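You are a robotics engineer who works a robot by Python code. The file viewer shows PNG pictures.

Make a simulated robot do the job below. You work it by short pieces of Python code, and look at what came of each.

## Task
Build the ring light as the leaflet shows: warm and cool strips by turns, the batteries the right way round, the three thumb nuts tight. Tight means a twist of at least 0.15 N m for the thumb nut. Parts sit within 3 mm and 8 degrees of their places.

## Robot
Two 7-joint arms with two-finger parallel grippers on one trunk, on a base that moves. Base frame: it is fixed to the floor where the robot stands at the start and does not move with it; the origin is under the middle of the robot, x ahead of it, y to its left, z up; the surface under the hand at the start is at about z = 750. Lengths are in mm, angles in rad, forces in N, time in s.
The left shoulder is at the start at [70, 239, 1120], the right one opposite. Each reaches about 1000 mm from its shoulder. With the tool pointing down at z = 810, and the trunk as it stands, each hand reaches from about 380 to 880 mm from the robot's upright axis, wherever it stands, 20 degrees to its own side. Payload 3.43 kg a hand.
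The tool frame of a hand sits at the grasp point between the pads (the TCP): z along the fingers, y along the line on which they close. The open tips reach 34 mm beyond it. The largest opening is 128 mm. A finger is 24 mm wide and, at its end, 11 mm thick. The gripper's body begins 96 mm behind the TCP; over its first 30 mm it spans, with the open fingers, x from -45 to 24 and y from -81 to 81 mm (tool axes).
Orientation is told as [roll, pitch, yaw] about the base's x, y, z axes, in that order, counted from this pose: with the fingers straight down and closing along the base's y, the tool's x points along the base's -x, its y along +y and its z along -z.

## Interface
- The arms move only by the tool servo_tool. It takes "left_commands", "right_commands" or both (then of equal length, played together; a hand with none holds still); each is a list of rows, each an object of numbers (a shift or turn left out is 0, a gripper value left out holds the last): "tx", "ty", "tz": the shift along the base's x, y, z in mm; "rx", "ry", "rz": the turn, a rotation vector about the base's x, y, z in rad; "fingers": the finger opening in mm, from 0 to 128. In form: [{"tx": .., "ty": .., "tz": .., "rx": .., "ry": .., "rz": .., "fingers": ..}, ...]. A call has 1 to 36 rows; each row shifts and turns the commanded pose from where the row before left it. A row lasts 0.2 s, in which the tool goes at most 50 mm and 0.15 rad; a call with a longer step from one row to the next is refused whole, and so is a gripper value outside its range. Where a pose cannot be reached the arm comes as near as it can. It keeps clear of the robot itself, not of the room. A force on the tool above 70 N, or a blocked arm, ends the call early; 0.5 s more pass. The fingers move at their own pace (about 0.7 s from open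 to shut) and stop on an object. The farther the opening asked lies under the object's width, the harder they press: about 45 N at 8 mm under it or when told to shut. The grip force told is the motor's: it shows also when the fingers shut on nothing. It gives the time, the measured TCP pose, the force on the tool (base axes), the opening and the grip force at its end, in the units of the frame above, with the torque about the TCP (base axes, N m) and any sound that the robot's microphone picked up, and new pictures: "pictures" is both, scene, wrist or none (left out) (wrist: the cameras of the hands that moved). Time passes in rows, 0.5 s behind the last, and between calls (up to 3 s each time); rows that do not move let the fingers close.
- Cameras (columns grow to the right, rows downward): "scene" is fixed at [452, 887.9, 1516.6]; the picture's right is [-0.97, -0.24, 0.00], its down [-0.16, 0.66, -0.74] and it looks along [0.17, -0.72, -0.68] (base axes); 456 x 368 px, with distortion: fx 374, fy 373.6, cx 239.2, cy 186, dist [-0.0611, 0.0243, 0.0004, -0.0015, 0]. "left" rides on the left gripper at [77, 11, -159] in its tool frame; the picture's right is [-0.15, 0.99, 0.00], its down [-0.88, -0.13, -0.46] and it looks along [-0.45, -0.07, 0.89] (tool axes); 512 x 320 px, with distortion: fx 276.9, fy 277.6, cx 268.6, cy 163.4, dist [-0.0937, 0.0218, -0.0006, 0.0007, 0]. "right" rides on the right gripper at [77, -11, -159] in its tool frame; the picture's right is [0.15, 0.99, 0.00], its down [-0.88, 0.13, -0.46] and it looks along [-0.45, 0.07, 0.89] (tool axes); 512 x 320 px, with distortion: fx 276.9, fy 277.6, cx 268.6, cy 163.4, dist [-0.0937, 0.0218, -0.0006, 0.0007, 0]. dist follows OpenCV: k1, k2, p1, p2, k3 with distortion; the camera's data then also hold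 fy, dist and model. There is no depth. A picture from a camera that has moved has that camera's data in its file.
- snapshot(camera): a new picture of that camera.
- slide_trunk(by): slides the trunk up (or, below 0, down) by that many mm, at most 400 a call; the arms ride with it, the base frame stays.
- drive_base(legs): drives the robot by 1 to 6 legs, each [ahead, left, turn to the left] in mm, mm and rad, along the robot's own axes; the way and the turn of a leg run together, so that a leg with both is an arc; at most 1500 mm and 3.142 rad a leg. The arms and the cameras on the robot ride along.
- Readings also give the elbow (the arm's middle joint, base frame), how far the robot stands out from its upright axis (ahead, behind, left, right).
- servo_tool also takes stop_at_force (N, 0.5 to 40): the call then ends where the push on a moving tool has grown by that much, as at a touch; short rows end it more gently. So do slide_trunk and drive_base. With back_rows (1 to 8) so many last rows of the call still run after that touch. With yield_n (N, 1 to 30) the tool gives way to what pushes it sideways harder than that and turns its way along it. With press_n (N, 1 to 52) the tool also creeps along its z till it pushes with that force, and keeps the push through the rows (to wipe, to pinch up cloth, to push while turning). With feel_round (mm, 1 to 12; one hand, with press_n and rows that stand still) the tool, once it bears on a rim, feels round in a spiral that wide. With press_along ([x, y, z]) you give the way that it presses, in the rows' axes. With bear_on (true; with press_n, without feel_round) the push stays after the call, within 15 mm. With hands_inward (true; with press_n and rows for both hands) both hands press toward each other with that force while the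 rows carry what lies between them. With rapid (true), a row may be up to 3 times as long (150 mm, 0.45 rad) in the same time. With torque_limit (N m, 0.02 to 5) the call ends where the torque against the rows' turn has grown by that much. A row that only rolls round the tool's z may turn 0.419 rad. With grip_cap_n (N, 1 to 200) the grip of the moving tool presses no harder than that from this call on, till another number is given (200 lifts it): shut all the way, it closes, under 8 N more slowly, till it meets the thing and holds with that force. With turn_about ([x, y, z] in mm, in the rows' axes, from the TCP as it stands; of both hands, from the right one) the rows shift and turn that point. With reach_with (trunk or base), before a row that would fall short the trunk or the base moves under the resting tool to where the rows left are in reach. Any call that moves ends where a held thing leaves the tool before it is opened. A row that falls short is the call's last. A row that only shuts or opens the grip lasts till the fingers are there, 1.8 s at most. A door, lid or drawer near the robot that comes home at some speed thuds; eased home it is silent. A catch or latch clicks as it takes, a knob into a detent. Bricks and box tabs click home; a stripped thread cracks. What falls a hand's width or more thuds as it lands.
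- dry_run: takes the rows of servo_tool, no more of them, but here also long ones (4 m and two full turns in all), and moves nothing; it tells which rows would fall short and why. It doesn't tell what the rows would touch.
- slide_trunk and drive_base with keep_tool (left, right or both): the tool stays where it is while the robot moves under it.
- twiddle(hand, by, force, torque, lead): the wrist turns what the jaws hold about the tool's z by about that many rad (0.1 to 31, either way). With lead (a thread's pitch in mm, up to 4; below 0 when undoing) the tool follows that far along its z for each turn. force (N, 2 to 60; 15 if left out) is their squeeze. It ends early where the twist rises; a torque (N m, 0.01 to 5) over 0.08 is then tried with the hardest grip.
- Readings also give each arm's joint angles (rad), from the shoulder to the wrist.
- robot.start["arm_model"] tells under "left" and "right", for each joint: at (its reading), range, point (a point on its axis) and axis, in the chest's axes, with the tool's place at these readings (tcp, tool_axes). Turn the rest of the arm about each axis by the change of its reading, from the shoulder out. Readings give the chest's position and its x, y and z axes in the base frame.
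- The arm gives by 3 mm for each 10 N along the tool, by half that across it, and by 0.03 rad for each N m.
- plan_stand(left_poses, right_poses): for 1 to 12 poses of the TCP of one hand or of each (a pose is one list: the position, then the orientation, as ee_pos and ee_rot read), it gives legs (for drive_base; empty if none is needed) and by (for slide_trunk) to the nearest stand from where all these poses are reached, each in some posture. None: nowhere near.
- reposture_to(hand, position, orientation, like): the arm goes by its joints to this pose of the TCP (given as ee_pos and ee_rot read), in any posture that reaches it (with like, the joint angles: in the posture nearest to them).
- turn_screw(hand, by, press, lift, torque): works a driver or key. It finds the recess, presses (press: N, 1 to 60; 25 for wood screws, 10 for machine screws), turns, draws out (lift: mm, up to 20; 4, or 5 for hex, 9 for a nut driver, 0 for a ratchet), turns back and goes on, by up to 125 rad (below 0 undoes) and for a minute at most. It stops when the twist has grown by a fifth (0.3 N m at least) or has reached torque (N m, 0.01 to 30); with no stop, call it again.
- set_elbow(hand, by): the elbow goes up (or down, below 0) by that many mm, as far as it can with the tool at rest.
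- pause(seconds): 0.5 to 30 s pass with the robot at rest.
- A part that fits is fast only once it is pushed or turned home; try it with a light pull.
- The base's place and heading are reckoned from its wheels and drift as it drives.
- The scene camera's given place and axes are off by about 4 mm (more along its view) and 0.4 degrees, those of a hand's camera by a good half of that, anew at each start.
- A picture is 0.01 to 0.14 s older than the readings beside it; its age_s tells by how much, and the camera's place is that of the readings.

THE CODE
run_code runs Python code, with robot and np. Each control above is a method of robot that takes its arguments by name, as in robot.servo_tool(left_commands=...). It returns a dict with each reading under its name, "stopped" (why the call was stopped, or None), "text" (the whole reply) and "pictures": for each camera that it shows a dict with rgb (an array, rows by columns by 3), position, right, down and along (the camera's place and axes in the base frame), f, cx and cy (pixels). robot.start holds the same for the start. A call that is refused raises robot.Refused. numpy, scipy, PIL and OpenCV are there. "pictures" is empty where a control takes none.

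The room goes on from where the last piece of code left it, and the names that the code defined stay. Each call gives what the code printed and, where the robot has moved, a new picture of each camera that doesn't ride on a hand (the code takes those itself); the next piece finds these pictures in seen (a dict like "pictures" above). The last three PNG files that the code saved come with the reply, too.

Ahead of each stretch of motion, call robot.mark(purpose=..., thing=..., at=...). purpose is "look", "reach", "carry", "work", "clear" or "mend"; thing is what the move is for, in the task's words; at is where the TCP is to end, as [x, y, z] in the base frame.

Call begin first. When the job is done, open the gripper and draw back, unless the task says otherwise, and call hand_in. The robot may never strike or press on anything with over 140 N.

Request:
begin()

```text
The code runs in /workdir/runs/start0.
time: 0.0
left_ee_pos: [428.3, 298.2, 1032.7]
left_ee_rot: [-0.001, 0.0, 0.001]
left_force: [0.2, -0.6, 0.8]
left_moment: [0.02, 0.0, 0.02]
left_grip_width: 128.0
left_grasp_force: 0.1
left_joint angles: [1.799, 1.066, -1.356, 2.276, -1.211, 1.806, -1.873]
left_elbow: [294.7, 597.8, 1180.4]
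right_ee_pos: [511.9, -109.7, 1092.3]
right_ee_rot: [0.001, 0.001, 0.001]
right_force: [0.7, 0.1, -0.1]
right_moment: [0.02, 0.0, -0.01]
right_grip_width: 128.0
right_grasp_force: 0.1
right_joint angles: [1.927, 0.539, -1.445, 1.909, -1.176, 1.749, -1.716]
right_elbow: [429.1, -433.8, 1260.2]
trunk travel left (down, up): [-600.0, 340.0]
robot x, y, heading: [2.2, -0.7, -0.002]
stands out: [556.0, 299.0, 673.0, 500.0]
chest position: [4.6, 0.6, 1119.9]
chest axes: [[1.0, 0.0, -0.0037], [0.0, 1.0, -0.0008], [0.0037, 0.0008, 1.0]]
at 0 s; pictures: scene
```

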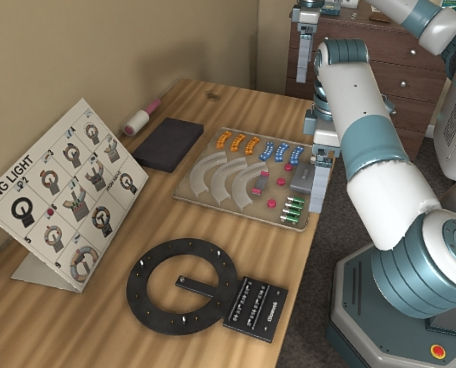

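```python
import numpy as np, cv2, json
from PIL import Image
print(robot.start.keys())
print(robot.start['text'])
print(json.dumps(robot.start['arm_model'],default=str)[:3000])
P={}
for c in ['scene','left','right']:
    r=robot.snapshot(camera=c)
    p=r['pictures'][c]; P[c]=p
    print(c,{k:v for k,v in p.items() if k!='rgb'})
    im=Image.fromarray(p['rgb']); im=im.resize((im.width*3,im.height*3),Image.LANCZOS); im.save(f'{c}0.png')
```

```text
dict_keys(['stopped', 'text', 'time', 'left_ee_pos', 'left_ee_rot', 'left_force', 'left_moment', 'left_grip_width', 'left_grasp_force', 'left_joint angles', 'left_elbow', 'right_ee_pos', 'right_ee_rot', 'right_force', 'right_moment', 'right_grip_width', 'right_grasp_force', 'right_joint angles', 'right_elbow', 'trunk travel left (down, up)', 'robot x, y, heading', 'stands out', 'chest position', 'chest axes', 'pictures', 'arm_model'])
time: 0.0
left_ee_pos: [428.3, 298.2, 1032.7]
left_ee_rot: [-0.001, 0.0, 0.001]
left_force: [0.2, -0.6, 0.8]
left_moment: [0.02, 0.0, 0.02]
left_grip_width: 128.0
left_grasp_force: 0.1
left_joint angles: [1.799, 1.066, -1.356, 2.276, -1.211, 1.806, -1.873]
left_elbow: [294.7, 597.8, 1180.4]
right_ee_pos: [511.9, -109.7, 1092.3]
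right_ee_rot: [0.001, 0.001, 0.001]
right_force: [0.7, 0.1, -0.1]
right_moment: [0.02, 0.0, -0.01]
right_grip_width: 128.0
right_grasp_force: 0.1
right_joint angles: [1.927, 0.539, -1.445, 1.909, -1.176, 1.749, -1.716]
right_elbow: [429.1, -433.8, 1260.2]
trunk travel left (down, up): [-600.0, 340.0]
robot x, y, heading: [2.2, -0.7, -0.002]
stands out: [556.0, 299.0, 673.0, 500.0]
chest position: [4.6, 0.6, 1119.9]
chest axes: [[1.0, 0.0, -0.0037], [0.0, 1.0, -0.0008], [0.0037, 0.0008, 1.0]]
{"left": {"at": [1.79978, 1.0657, -1.35647, 2.27643, -1.21143, 1.80554, -1.87291], "range": [[-1.15192, 2.96706], [-0.40143, 2.56563], [-2.56563, 2.56563], [0.03491, 2.51327], [-2.86234, 2.86234], [-2.00713, 2.00713], [-3.00197, 3.00197]], "point": [[65.9, 162.4, 0.7], [65.9, 238.5, 0.8], [126.4, 351.0, 15.2], [293.1, 597.9, 62.1], [352.7, 509.7, 98.7], [419.3, 297.4, 152.4], [419.6, 297.4, 97.4]], "axis": [[0.0, -1.0, -0.0008], [-0.2306, -0.0008, 0.973], [-0.4709, -0.875, -0.1123], [0.4064, -0.1022, -0.908], [-0.2907, 0.9277, -0.2345], [0.9538, 0.3004, 0.0059], [-0.0062, 0.0, 1.0]], "slides": [false, false, false, false, false, false, false], "tcp": [420.7, 297.4, -83.6], "tool_axes": [[-1.0, -0.0029, -0.0062], [-0.0029, 1.0, 0.0], [0.0062, 0.0, -1.0]]}, "right": {"at": [1.92772, 0.53896, -1.44583, 1.90939, -1.17635, 1.74952, -1.71531], "range": [[-1.15192, 2.96706], [-0.40143, 2.56563], [-2.56563, 2.56563], [0.03491, 2.51327], [-2.86234, 2.86234], [-2.00713, 2.00713], [-3.00197, 3.00197]], "point": [[65.9, -164.2, 0.5], [65.9, -240.4, 0.4], [169.1, -306.3, 39.3], [424.0, -432.5, 139.6], [468.6, -334.3, 171.5], [500.9, -111.4, 212.6], [501.3, -111.4, 157.6]], "axis": [[0.0, -1.0, -0.0008], [0.3528, 0.0008, -0.9357], [0.8031, -0.5135, 0.3024], [-0.4099, -0.1077, 0.9058], [0.1412, 0.9735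, 0.1797], [-0.9895, 0.1447, -0.0062], [0.0064, 0.001, -1.0]], "slides": [false, false, false, false, false, false, false], "tcp": [502.5, -111.2, -23.4], "tool_axes": [[-1.0, 0.0006, -0.0064], [0.0006, 1.0, 0.001], [0.0064, 0.001, -1.0]]}}
scene {'position': array([ 452. ,  887.9, 1516.6]), 'right': array([-0.9717, -0.2364,  0.    ]), 'down': array([-0.1597,  0.6562, -0.7375]), 'along': array([ 0.1744, -0.7166, -0.6753]), 'f': 374.0, 'cx': 239.2, 'cy': 186.0, 'fy': 373.6, 'dist': array([-0.0611,  0.0243,  0.0004, -0.0015,  0.    ]), 'model': 'radial', 'age_s': 0.039}
left {'position': array([ 352.4,  310.6, 1192. ]), 'right': array([ 0.1448,  0.9894, -0.0011]), 'down': array([ 0.8816, -0.1285,  0.4543]), 'along': array([ 0.4494, -0.0667, -0.8909]), 'f': 276.9, 'cx': 268.6, 'cy': 163.4, 'fy': 277.6, 'dist': array([-0.0937,  0.0218, -0.0006,  0.0007,  0.    ]), 'model': 'radial', 'age_s': 0.032}
right {'position': array([ 434.2, -120.8, 1251.3]), 'right': array([-0.1451,  0.9894, -0.0021]), 'down': array([0.8808, 0.1301, 0.4551]), 'along': array([ 0.4506,  0.0642, -0.8904]), 'f': 276.9, 'cx': 268.6, 'cy': 163.4, 'fy': 277.6, 'dist': array([-0.0937,  0.0218, -0.0006,  0.0007,  0.    ]), 'model': 'radial', 'age_s': 0.035}
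at 0 s; pictures: scene0.png, left0.png, right0.png
```

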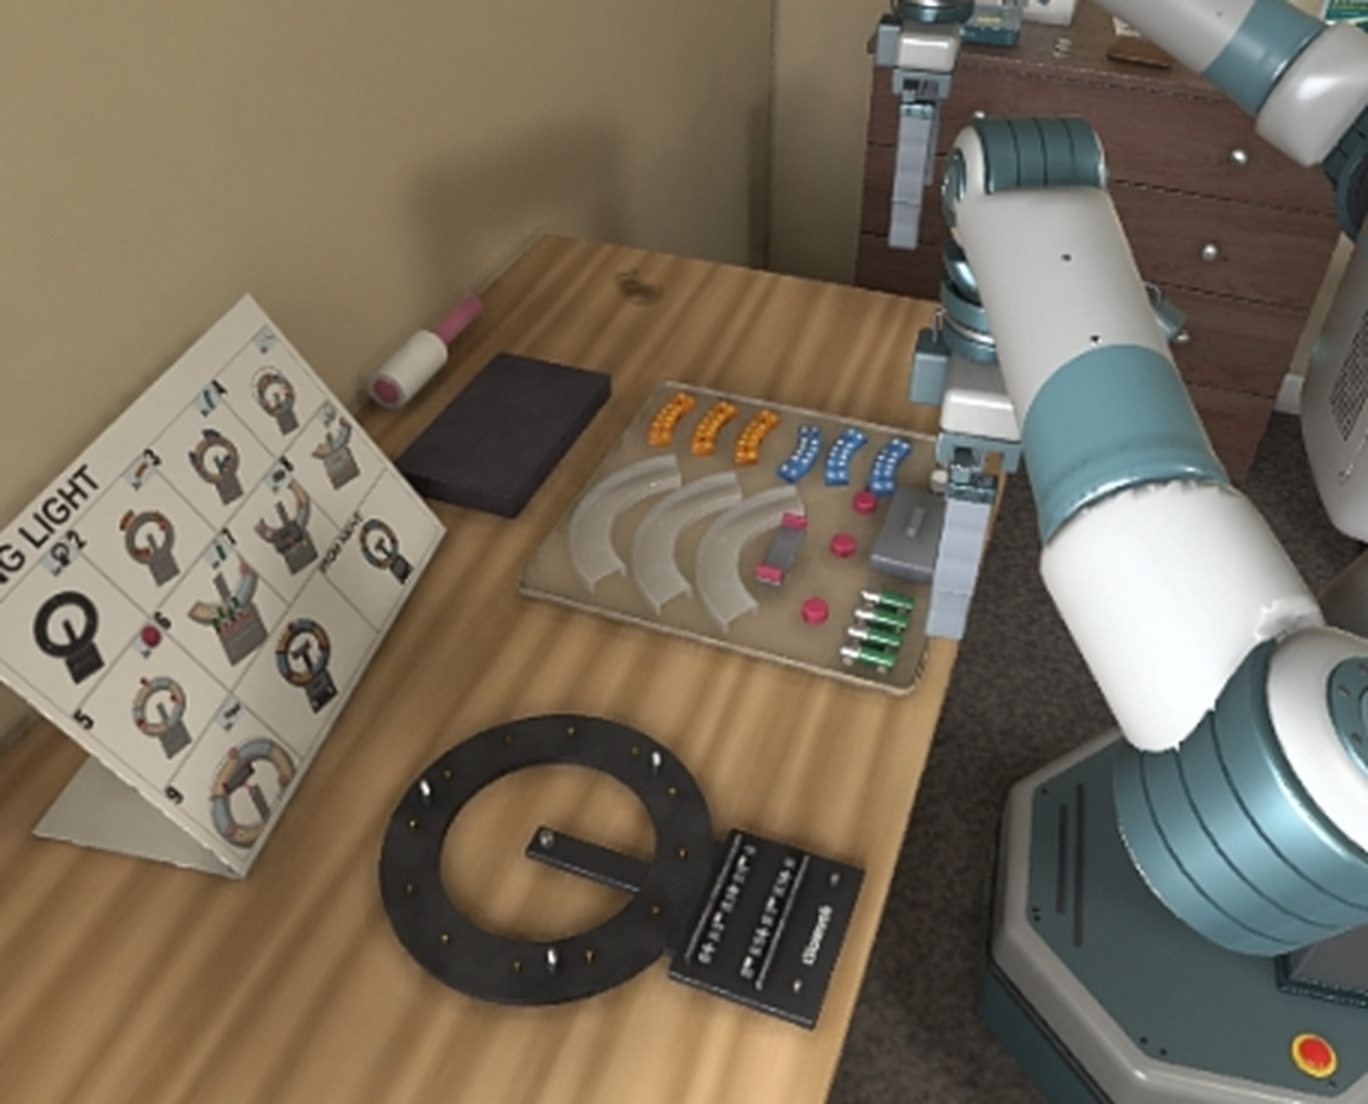

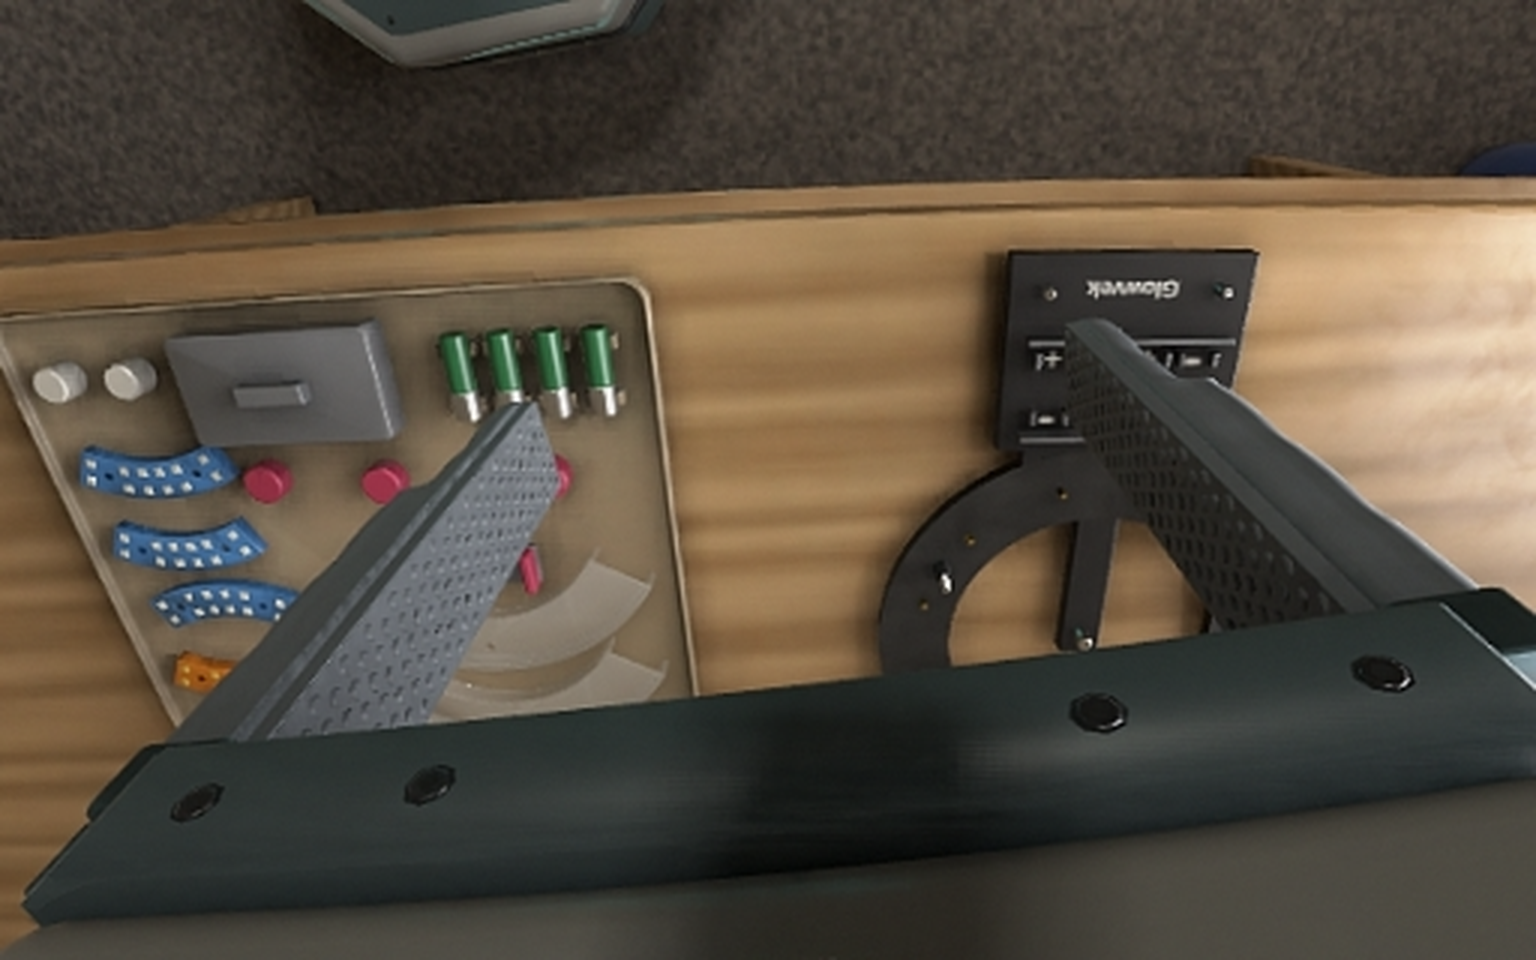

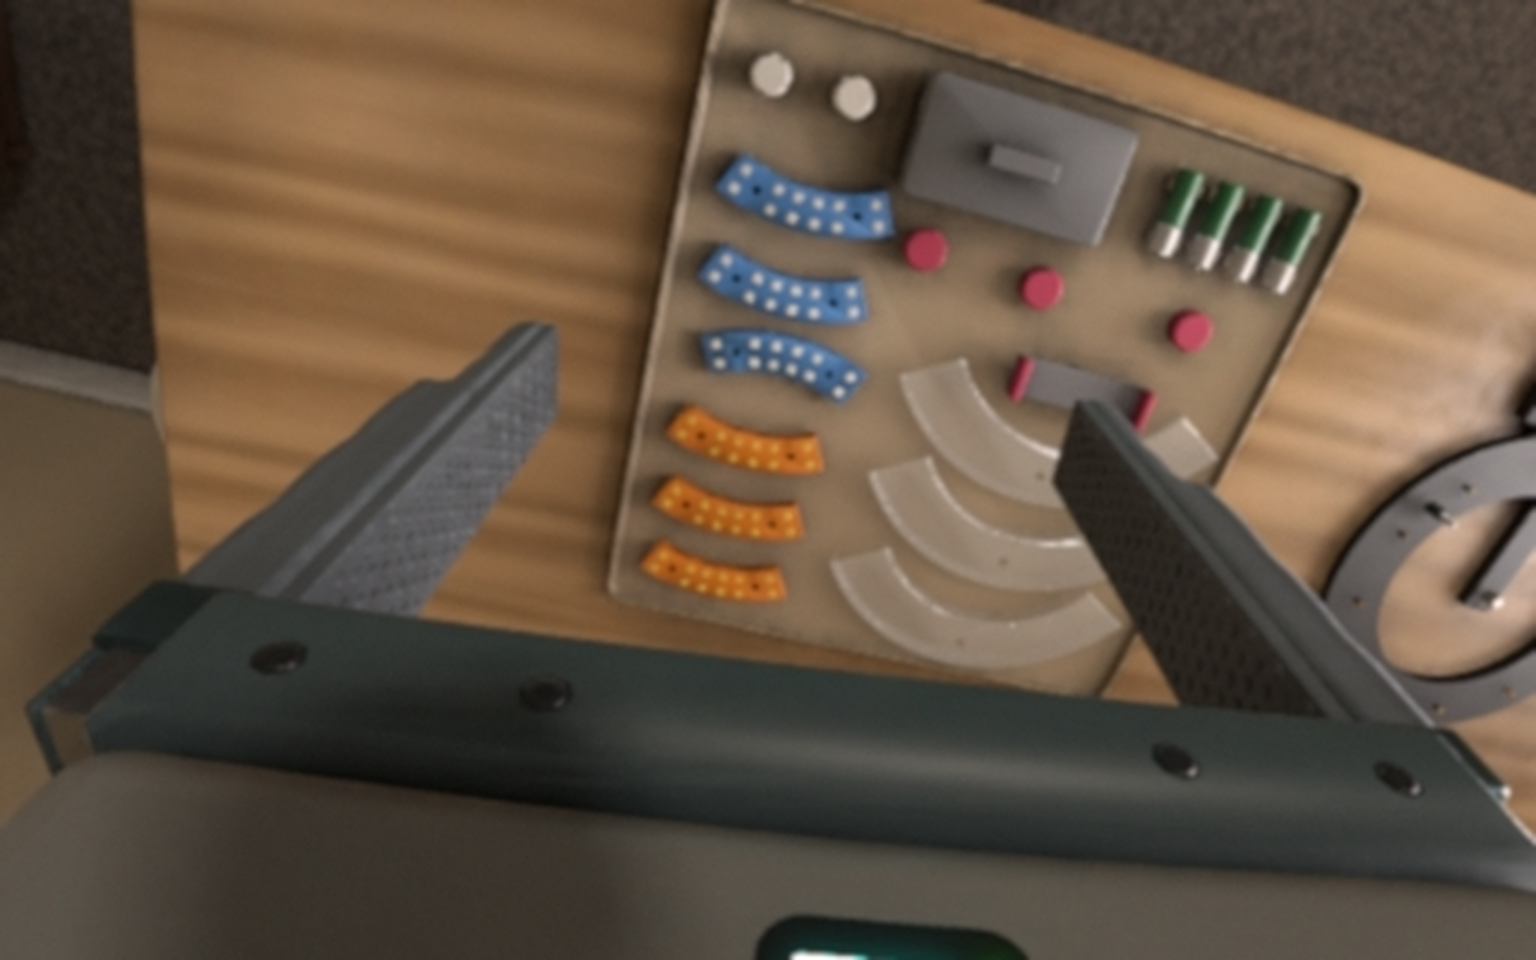

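```python
from scipy.spatial.transform import Rotation as Rot
def Kd(p):
    return np.array([[p['f'],0,p['cx']],[0,p.get('fy',p['f']),p['cy']],[0,0,1.]]), np.array(p['dist'],float)
def Rc(p):
    R=np.stack([p['right'],p['down'],p['along']],1).astype(float)
    U,_,Vt=np.linalg.svd(R); return U@Vt
def ray(p,uv):
    K,d=Kd(p); uv=np.array(uv,float).reshape(-1,1,2)
    n=cv2.undistortPointsIter(uv,K,d,None,None,(3,50,1e-9)).reshape(-1,2)
    v=np.c_[n,np.ones(len(n))]@Rc(p).T
    return v/np.linalg.norm(v,axis=1,keepdims=True)
def onz(p,uv,z):
    v=ray(p,uv); o=np.array(p['position'],float)
    return np.squeeze(o+v*((z-o[2])/v[:,2])[:,None])
def proj(p,X):
    X=np.array(X,float); sh=X.shape[:-1]
    c=(X.reshape(-1,3)-p['position'])@Rc(p)
    x=c[:,0]/c[:,2]; y=c[:,1]/c[:,2]; K,d=Kd(p); r2=x*x+y*y
    k=1+d[0]*r2+d[1]*r2*r2+d[4]*r2**3
    xd=x*k+2*d[2]*x*y+d[3]*(r2+2*x*x); yd=y*k+d[2]*(r2+2*y*y)+2*d[3]*x*y
    u=np.stack([K[0,0]*xd+K[0,2],K[1,1]*yd+K[1,2]],1); u[c[:,2]<=0]=-1e4
    return u.reshape(*sh,2)
def tri(obs):
    A=np.zeros((3,3));b=np.zeros(3)
    for p,uv in obs:
        v=ray(p,uv)[0]; M=np.eye(3)-np.outer(v,v); A+=M; b+=M@p['position']
    X=np.linalg.solve(A,b)
    return X,[np.round(proj(p,X)-uv,1).tolist() for p,uv in obs]
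def ortho(p,x0,x1,y0,y1,z,s=3,grid=20,gain=1,gamma=1):
    # up = +x, left = +y
    xs=x1-(np.arange(int((x1-x0)*s))+.5)/s; ys=y1-(np.arange(int((y1-y0)*s))+.5)/s
    X,Y=np.meshgrid(xs,ys,indexing='ij'); u=proj(p,np.stack([X,Y,np.full_like(X,z)],-1)).astype(np.float32)
    im=cv2.remap(np.asarray(p['rgb'],np.float32),u[...,0],u[...,1],cv2.INTER_CUBIC)
    im=np.clip(255*(np.clip(im,0,255)*gain/255)**gamma,0,255).astype(np.uint8).copy()
    if grid:
        for x in np.arange(np.ceil(x0/grid)*grid,x1,grid):
            r=int((x1-x)*s); cv2.line(im,(0,r),(10,r),(0,255,255),1); cv2.putText(im,str(int(x)),(12,r+4),0,.4,(0,255,255),1)
            for y in np.arange(np.ceil(y0/grid)*grid,y1,grid):
                cv2.circle(im,(int((y1-y)*s),r),1,(0,255,255),-1)
        for y in np.arange(np.ceil(y0/grid)*grid,y1,grid):
            c=int((y1-y)*s); cv2.line(im,(c,0),(c,10),(0,255,255),1); cv2.putText(im,str(int(y)),(c-12,22),0,.4,(0,255,255),1)
    return im
def save(im,n): Image.fromarray(np.clip(im,0,255).astype(np.uint8)).save(n+'.png')
def snap(c,n=4):
    ps=[robot.snapshot(camera=c)['pictures'][c] for i in range(n)]
    p=dict(ps[-1]); p['rgb']=np.mean([q['rgb'].astype(np.float32) for q in ps],0); return p
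def crop(p,u0,v0,u1,v1,s=8,gamma=1,ticks=10):
    im=np.asarray(p['rgb'],np.float32)[v0:v1,u0:u1]
    im=cv2.resize(im,None,fx=s,fy=s,interpolation=cv2.INTER_CUBIC)
    im=np.clip(255*(np.clip(im,0,255)/255)**gamma,0,255).astype(np.uint8).copy()
    if ticks:
        for u in range((u0+ticks-1)//ticks*ticks,u1,ticks):
            c=int((u-u0+.5)*s); cv2.line(im,(c,0),(c,8),(0,255,255),1); cv2.putText(im,str(u),(c-12,20),0,.4,(0,255,255),1)
        for v in range((v0+ticks-1)//ticks*ticks,v1,ticks):
            r=int((v-v0+.5)*s); cv2.line(im,(0,r),(8,r),(0,255,255),1); cv2.putText(im,str(v),(10,r+4),0,.4,(0,255,255),1)
    return im
S0=snap('scene',8);L0=snap('left',8);R0=snap('right',8)
save(crop(S0,0,90,160,300,6),'a')
save(ortho(S0,340,960,-300,620,750,1.6,50),'b')
save(ortho(R0,360,760,-220,420,755,2.4,20),'c')
for uv in [(81,291),(148,177),(12,277)]: print(onz(S0,uv,750))
```

```text
[923.88915247 516.73382703 750.        ]
[936.75710811 101.27055517 750.        ]
[1109.65660272  524.383474    750.        ]
at 0 s; pictures: a.png, b.png, c.png
```

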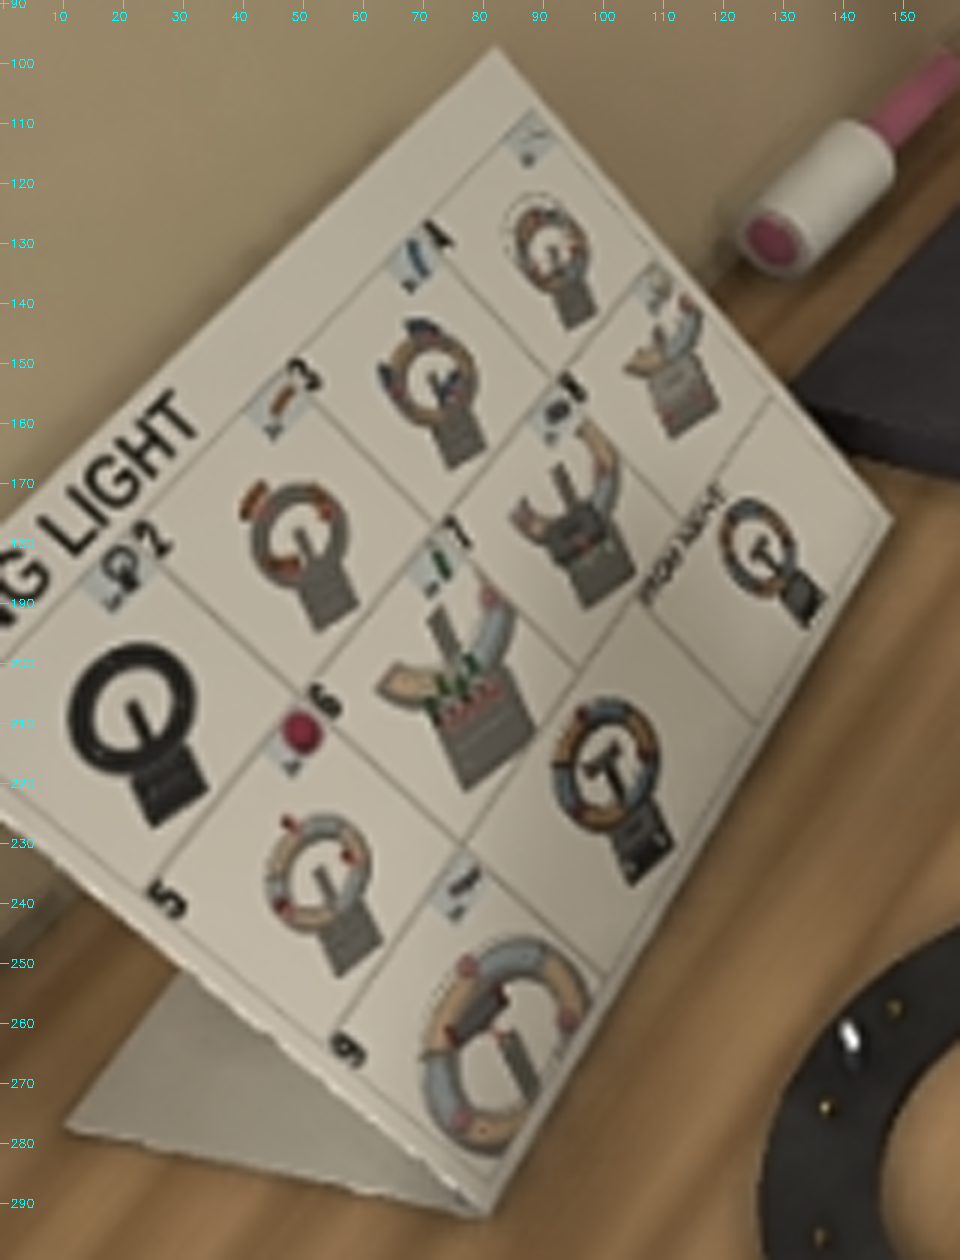

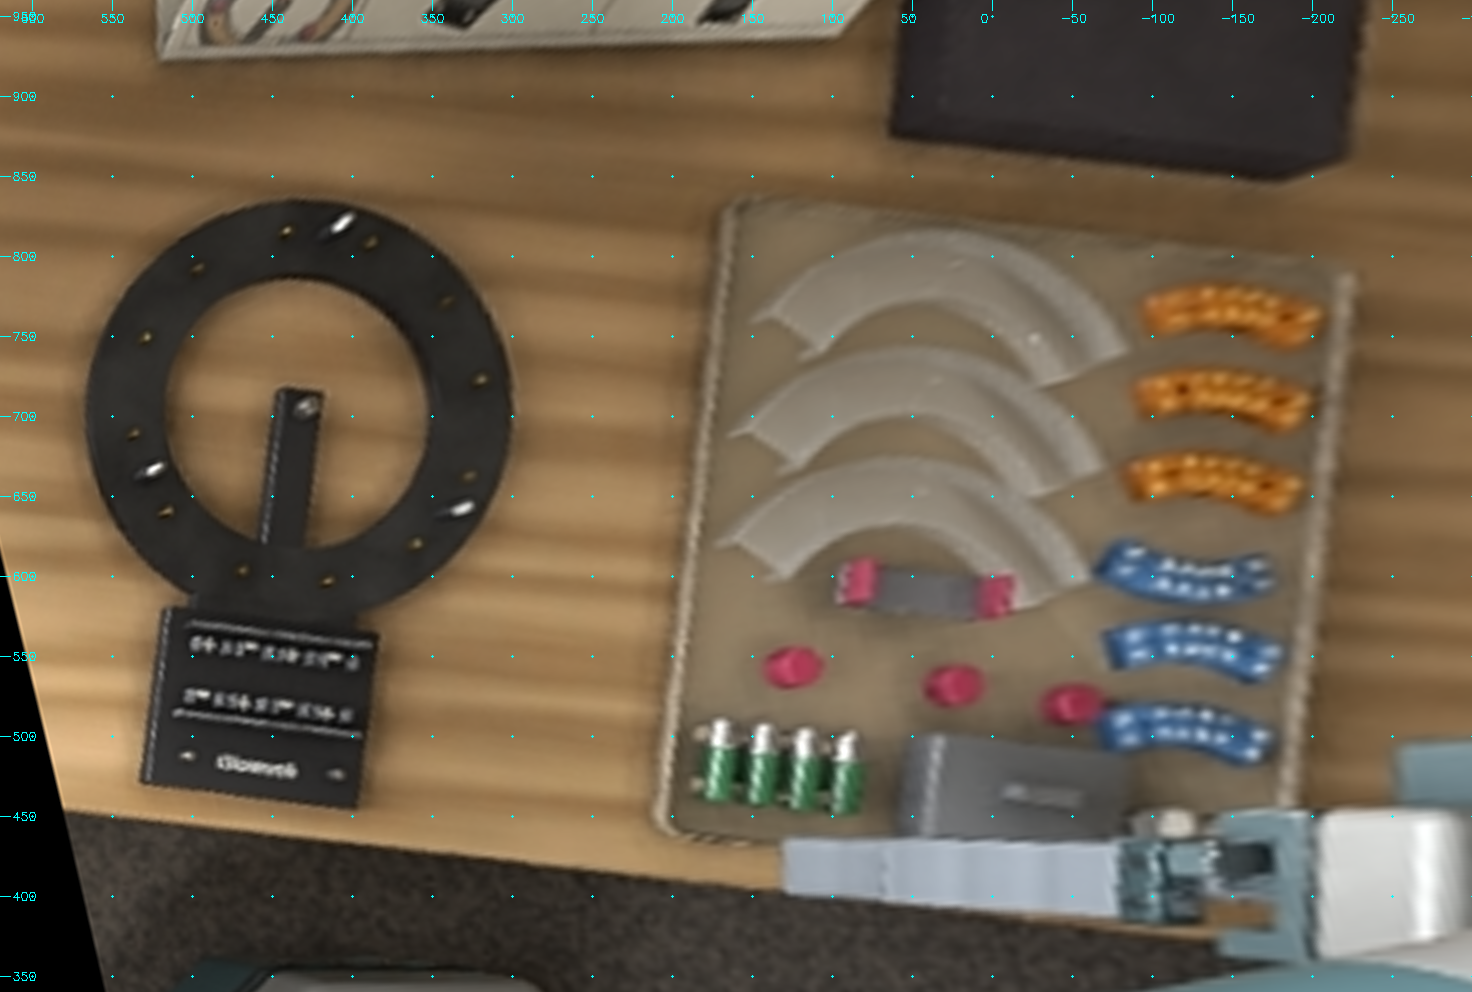

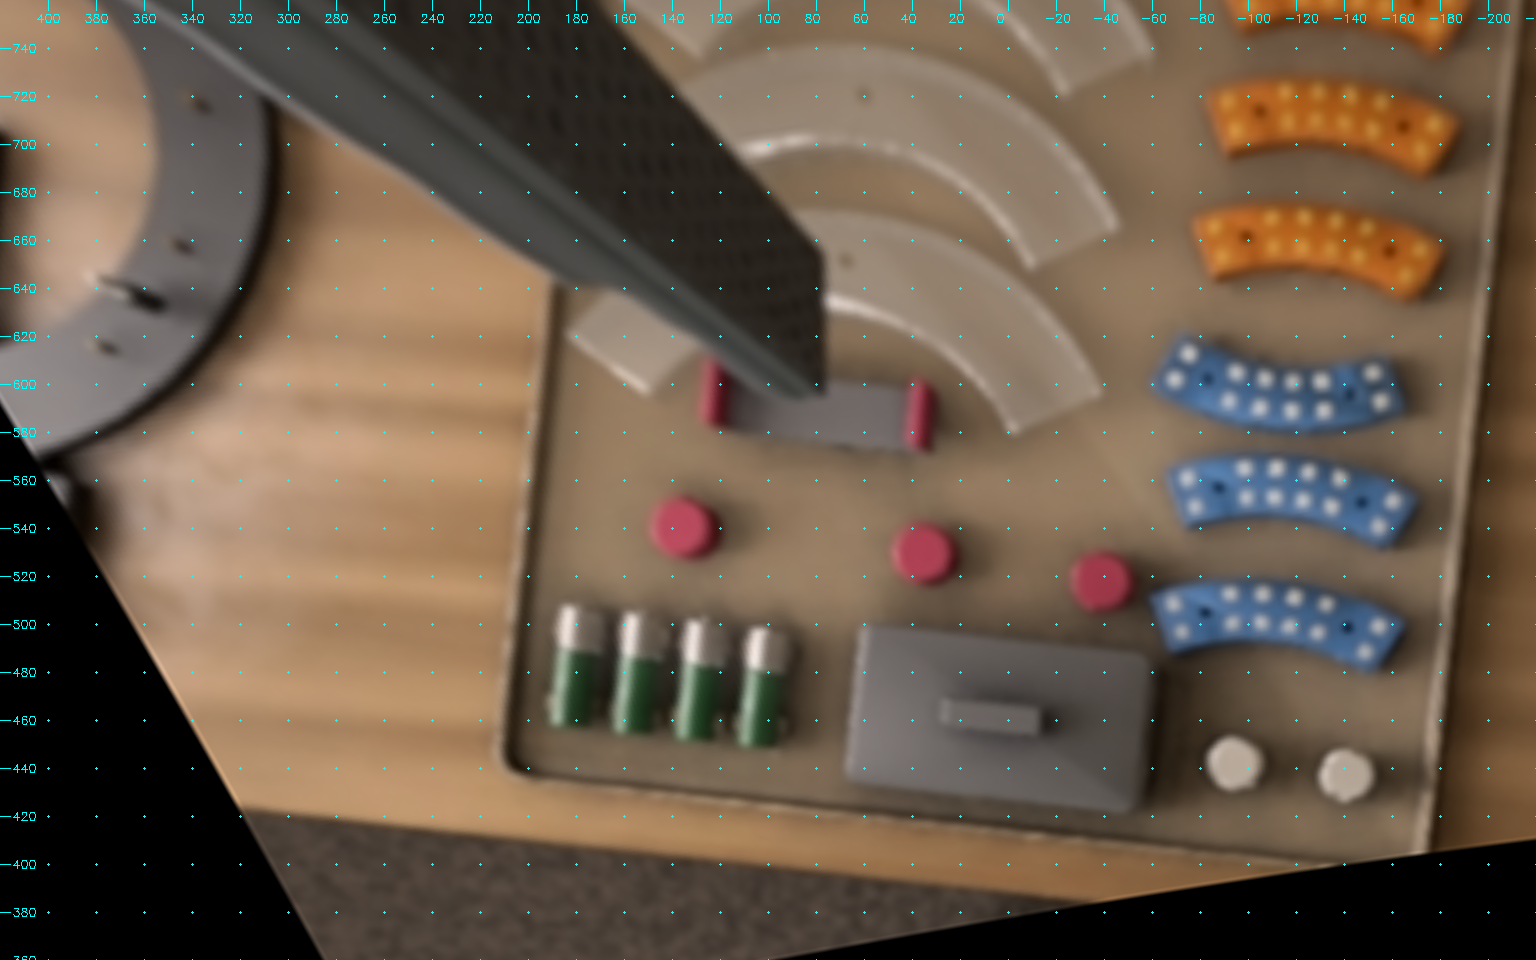

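```python
A=onz(S0,(81,292),750);B=onz(S0,(148.5,176),750)
e=(B-A)/np.linalg.norm(B-A); n=np.array([-e[1],e[0],0]); print(A,B,e,n)
# top right corner lies in plane through B normal to e
v=ray(S0,(82,97))[0]; t=((B-S0['position'])@e)/(v@e); T=S0['position']+t*v; print(T,np.linalg.norm(T-B))
up=(T-B)/np.linalg.norm(T-B); LW=np.linalg.norm(B-A); LH=np.linalg.norm(T-B)
def plane(p,O,ex,ey,w,h,s=3,gamma=1):
    a,b=np.meshgrid((np.arange(int(w*s))+.5)/s,(np.arange(int(h*s))+.5)/s)
    X=O+a[...,None]*ex+b[...,None]*ey; u=proj(p,X).astype(np.float32)
    im=cv2.remap(np.asarray(p['rgb'],np.float32),u[...,0],u[...,1],cv2.INTER_CUBIC)
    return 255*(np.clip(im,0,255)/255)**gamma
LA,LB,Le,Lup=A,B,e,up
save(plane(S0,A+up*LH,e,-up,LW,LH,3.4)*1.25,'a')
save(ortho(L0,420,760,280,600,755,3.5,20,gamma=.7),'b')
save(ortho(L0,390,700,-200,230,755,3.5,20,gamma=.9),'c')
```

```text
[922.46529248 519.13235186 750.        ] [937.19250105  96.464119   750.        ] [ 0.03482229 -0.99939352  0.        ] [0.99939352 0.03482229 0.        ]
[1087.49639762  101.70122143 1011.60719889] 301.756549358129
at 0 s; pictures: a.png, b.png, c.png
```

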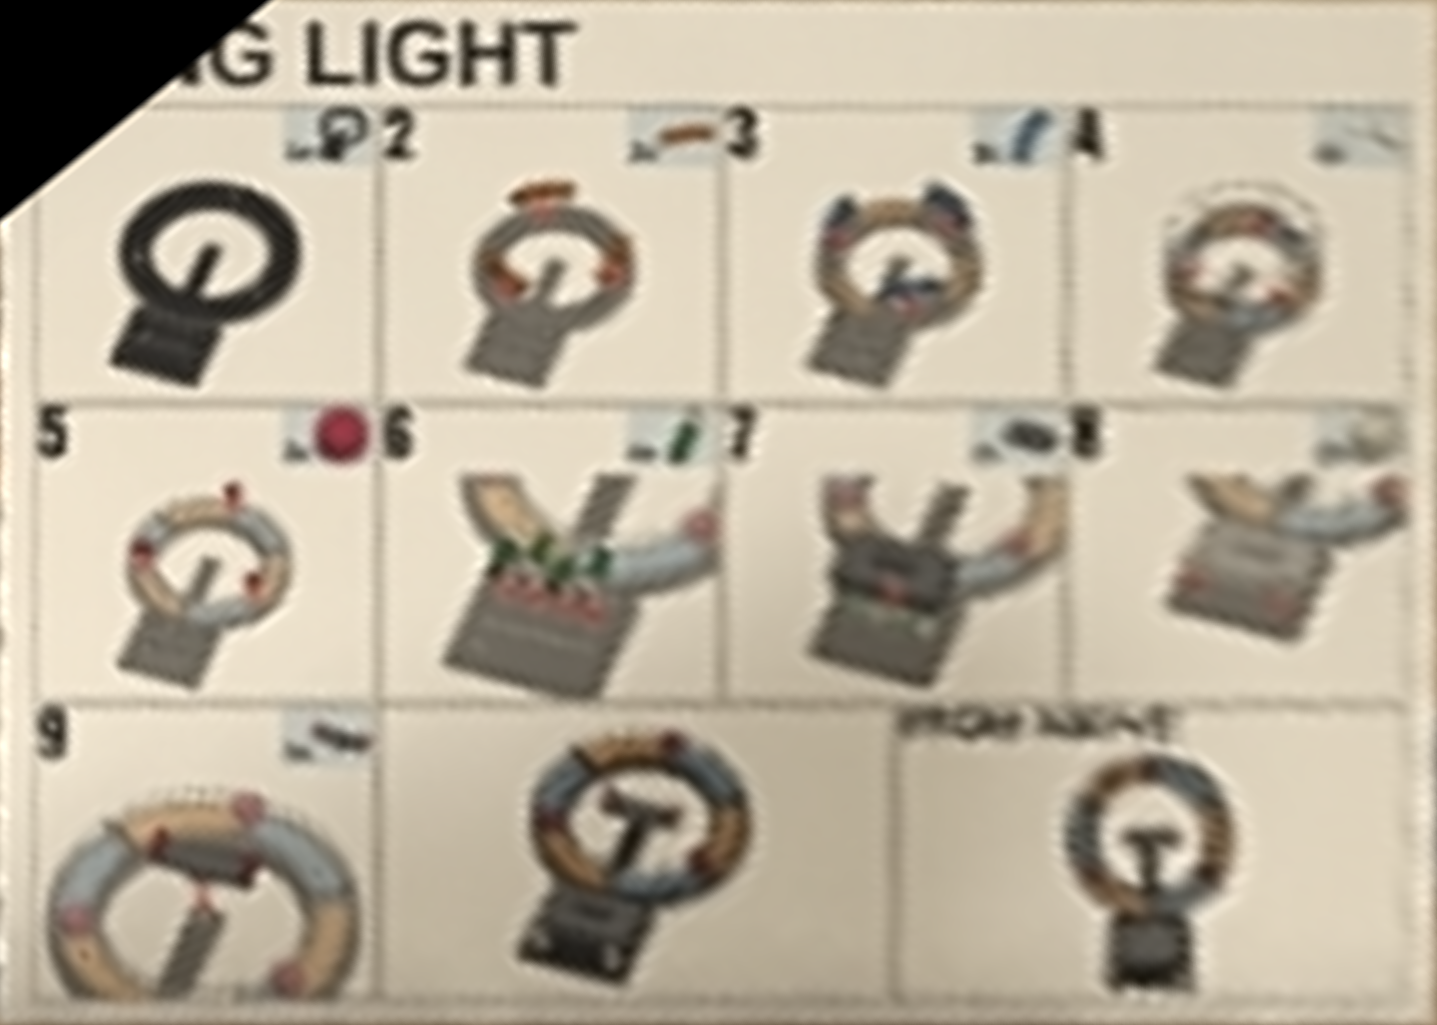

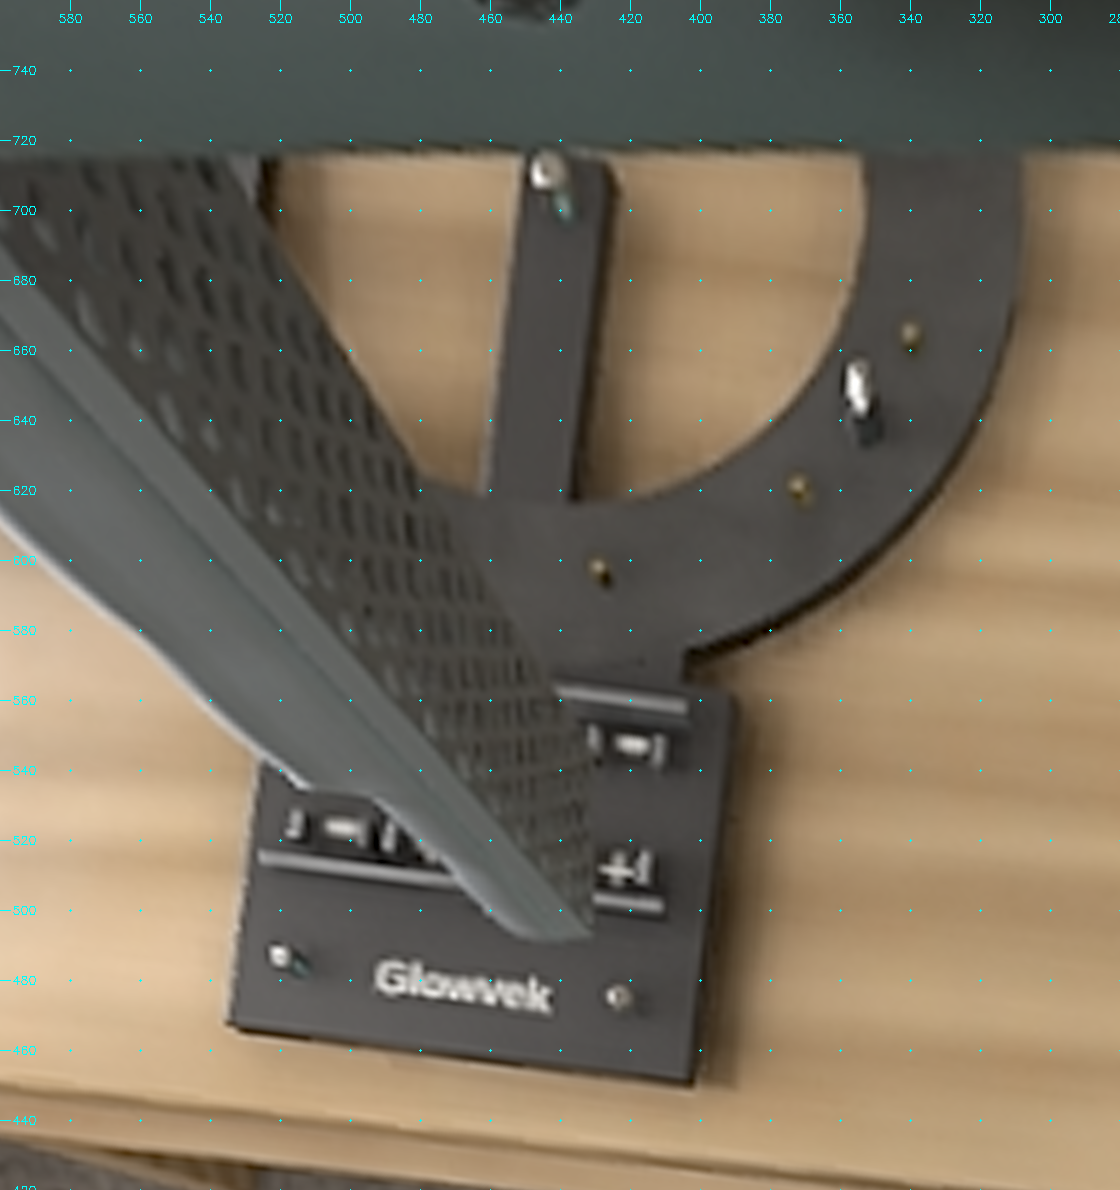

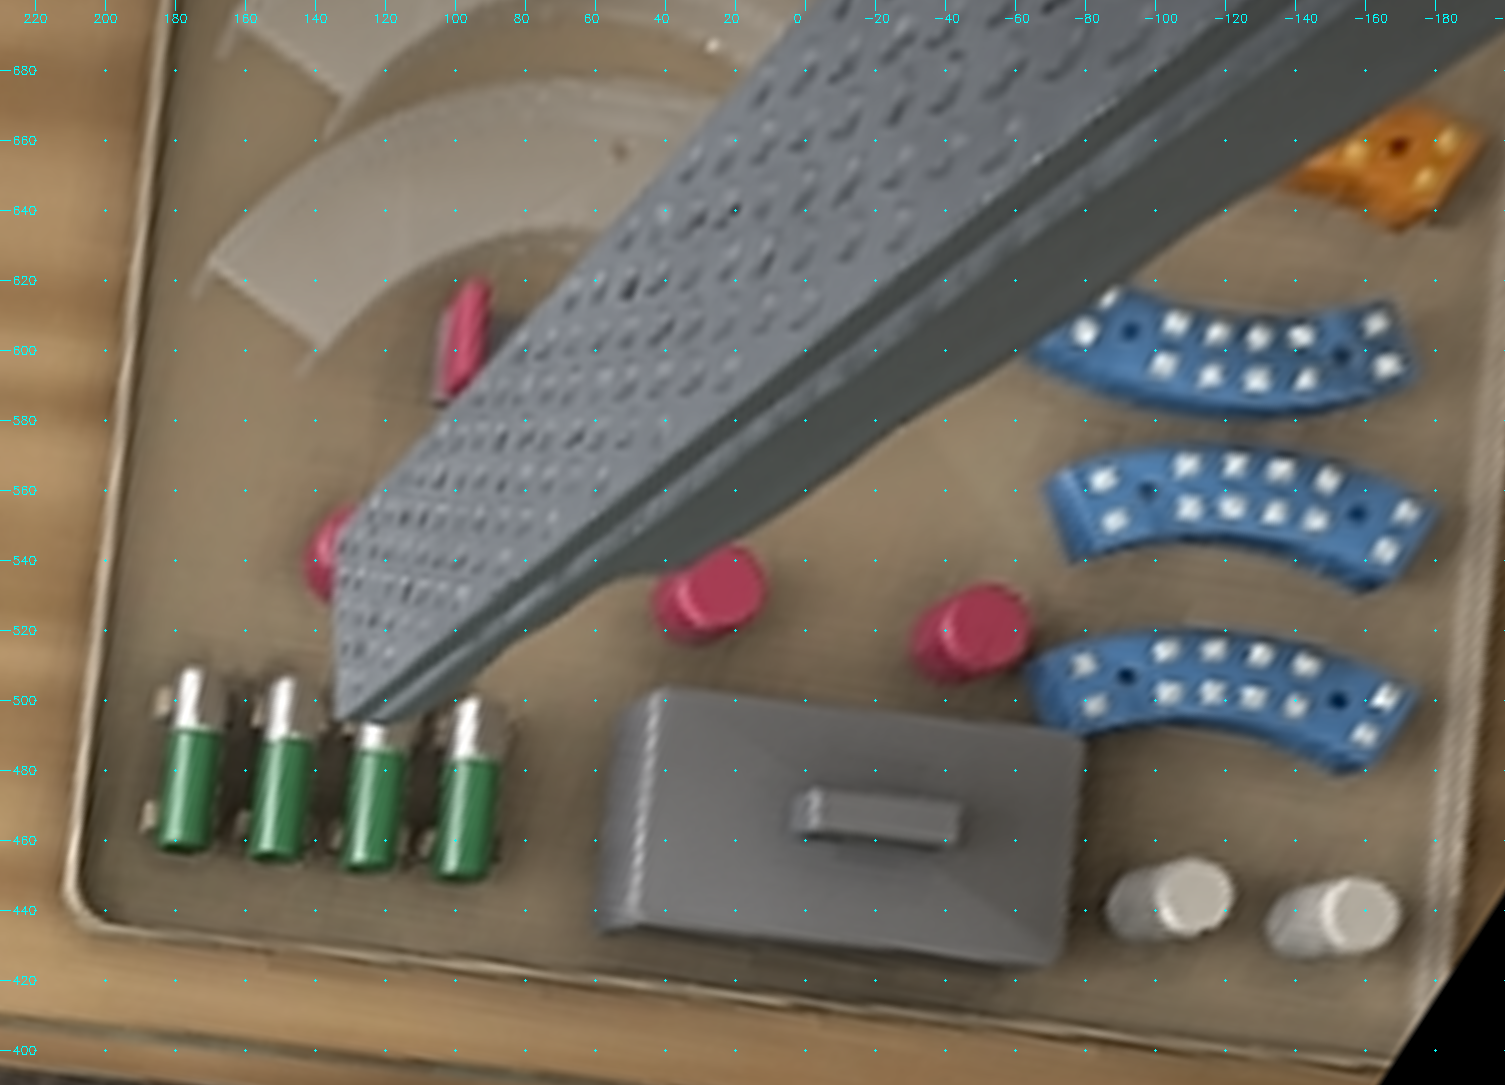

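```python
print('legs on floor',onz(L0,(103,68),0),onz(L0,(420,54),0),'base front',onz(L0,(135,22),200),onz(L0,(200,12),200))
C=np.array([700,436.]);a0=np.radians(-6)
poses=[[760,-140,790,0,0,1.47],[505,-112,790,0,0,1.47],[440,-140,790,0,0,0],[790,50,795,0,0,1.47],[480,178,795,0,0,0],
       [812,424,800,0,0,1.47],[650,540,800,0,0,0.4],[486,515,800,0,0,0],[798,478,795,0,0,-1.15],[700,436,810,0,0,0],[812,424,860,0,0,1.47],[760,-140,860,0,0,1.47]]
r=robot.plan_stand(left_poses=poses); print(r['text'])
for p in poses:
    print(p,robot.plan_stand(left_poses=[p])['text'])
```

```text
legs on floor [ 400.42240074 -413.16765487    0.        ] [540.75569717 917.66933296   0.        ] base front [ 270.66000541 -125.85660738  200.        ] [279.36325342  96.07952621 200.        ]
legs: [[300.0, 0.0, 0.0]]
by: 200.0
[760, -140, 790, 0, 0, 1.47] legs: [[150.0, -150.0, 0.0]]
by: 0.0
[505, -112, 790, 0, 0, 1.47] legs: []
by: 0.0
[440, -140, 790, 0, 0, 0] legs: []
by: 0.0
[790, 50, 795, 0, 0, 1.47] legs: [[150.0, 0.0, 0.0]]
by: 0.0
[480, 178, 795, 0, 0, 0] legs: []
by: 0.0
[812, 424, 800, 0, 0, 1.47] legs: [[150.0, 75.0, 0.0]]
by: 0.0
[650, 540, 800, 0, 0, 0.4] legs: [[75.0, 0.0, 0.0]]
by: 0.0
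[486, 515, 800, 0, 0, 0] legs: []
by: 0.0
[798, 478, 795, 0, 0, -1.15] legs: [[150.0, 75.0, 0.0]]
by: 0.0
[700, 436, 810, 0, 0, 0] legs: [[75.0, 0.0, 0.0]]
by: 0.0
[812, 424, 860, 0, 0, 1.47] legs: [[150.0, 75.0, 0.0]]
by: 0.0
[760, -140, 860, 0, 0, 1.47] legs: [[150.0, -150.0, 0.0]]
by: 0.0
at 0 s; pictures: scene
```

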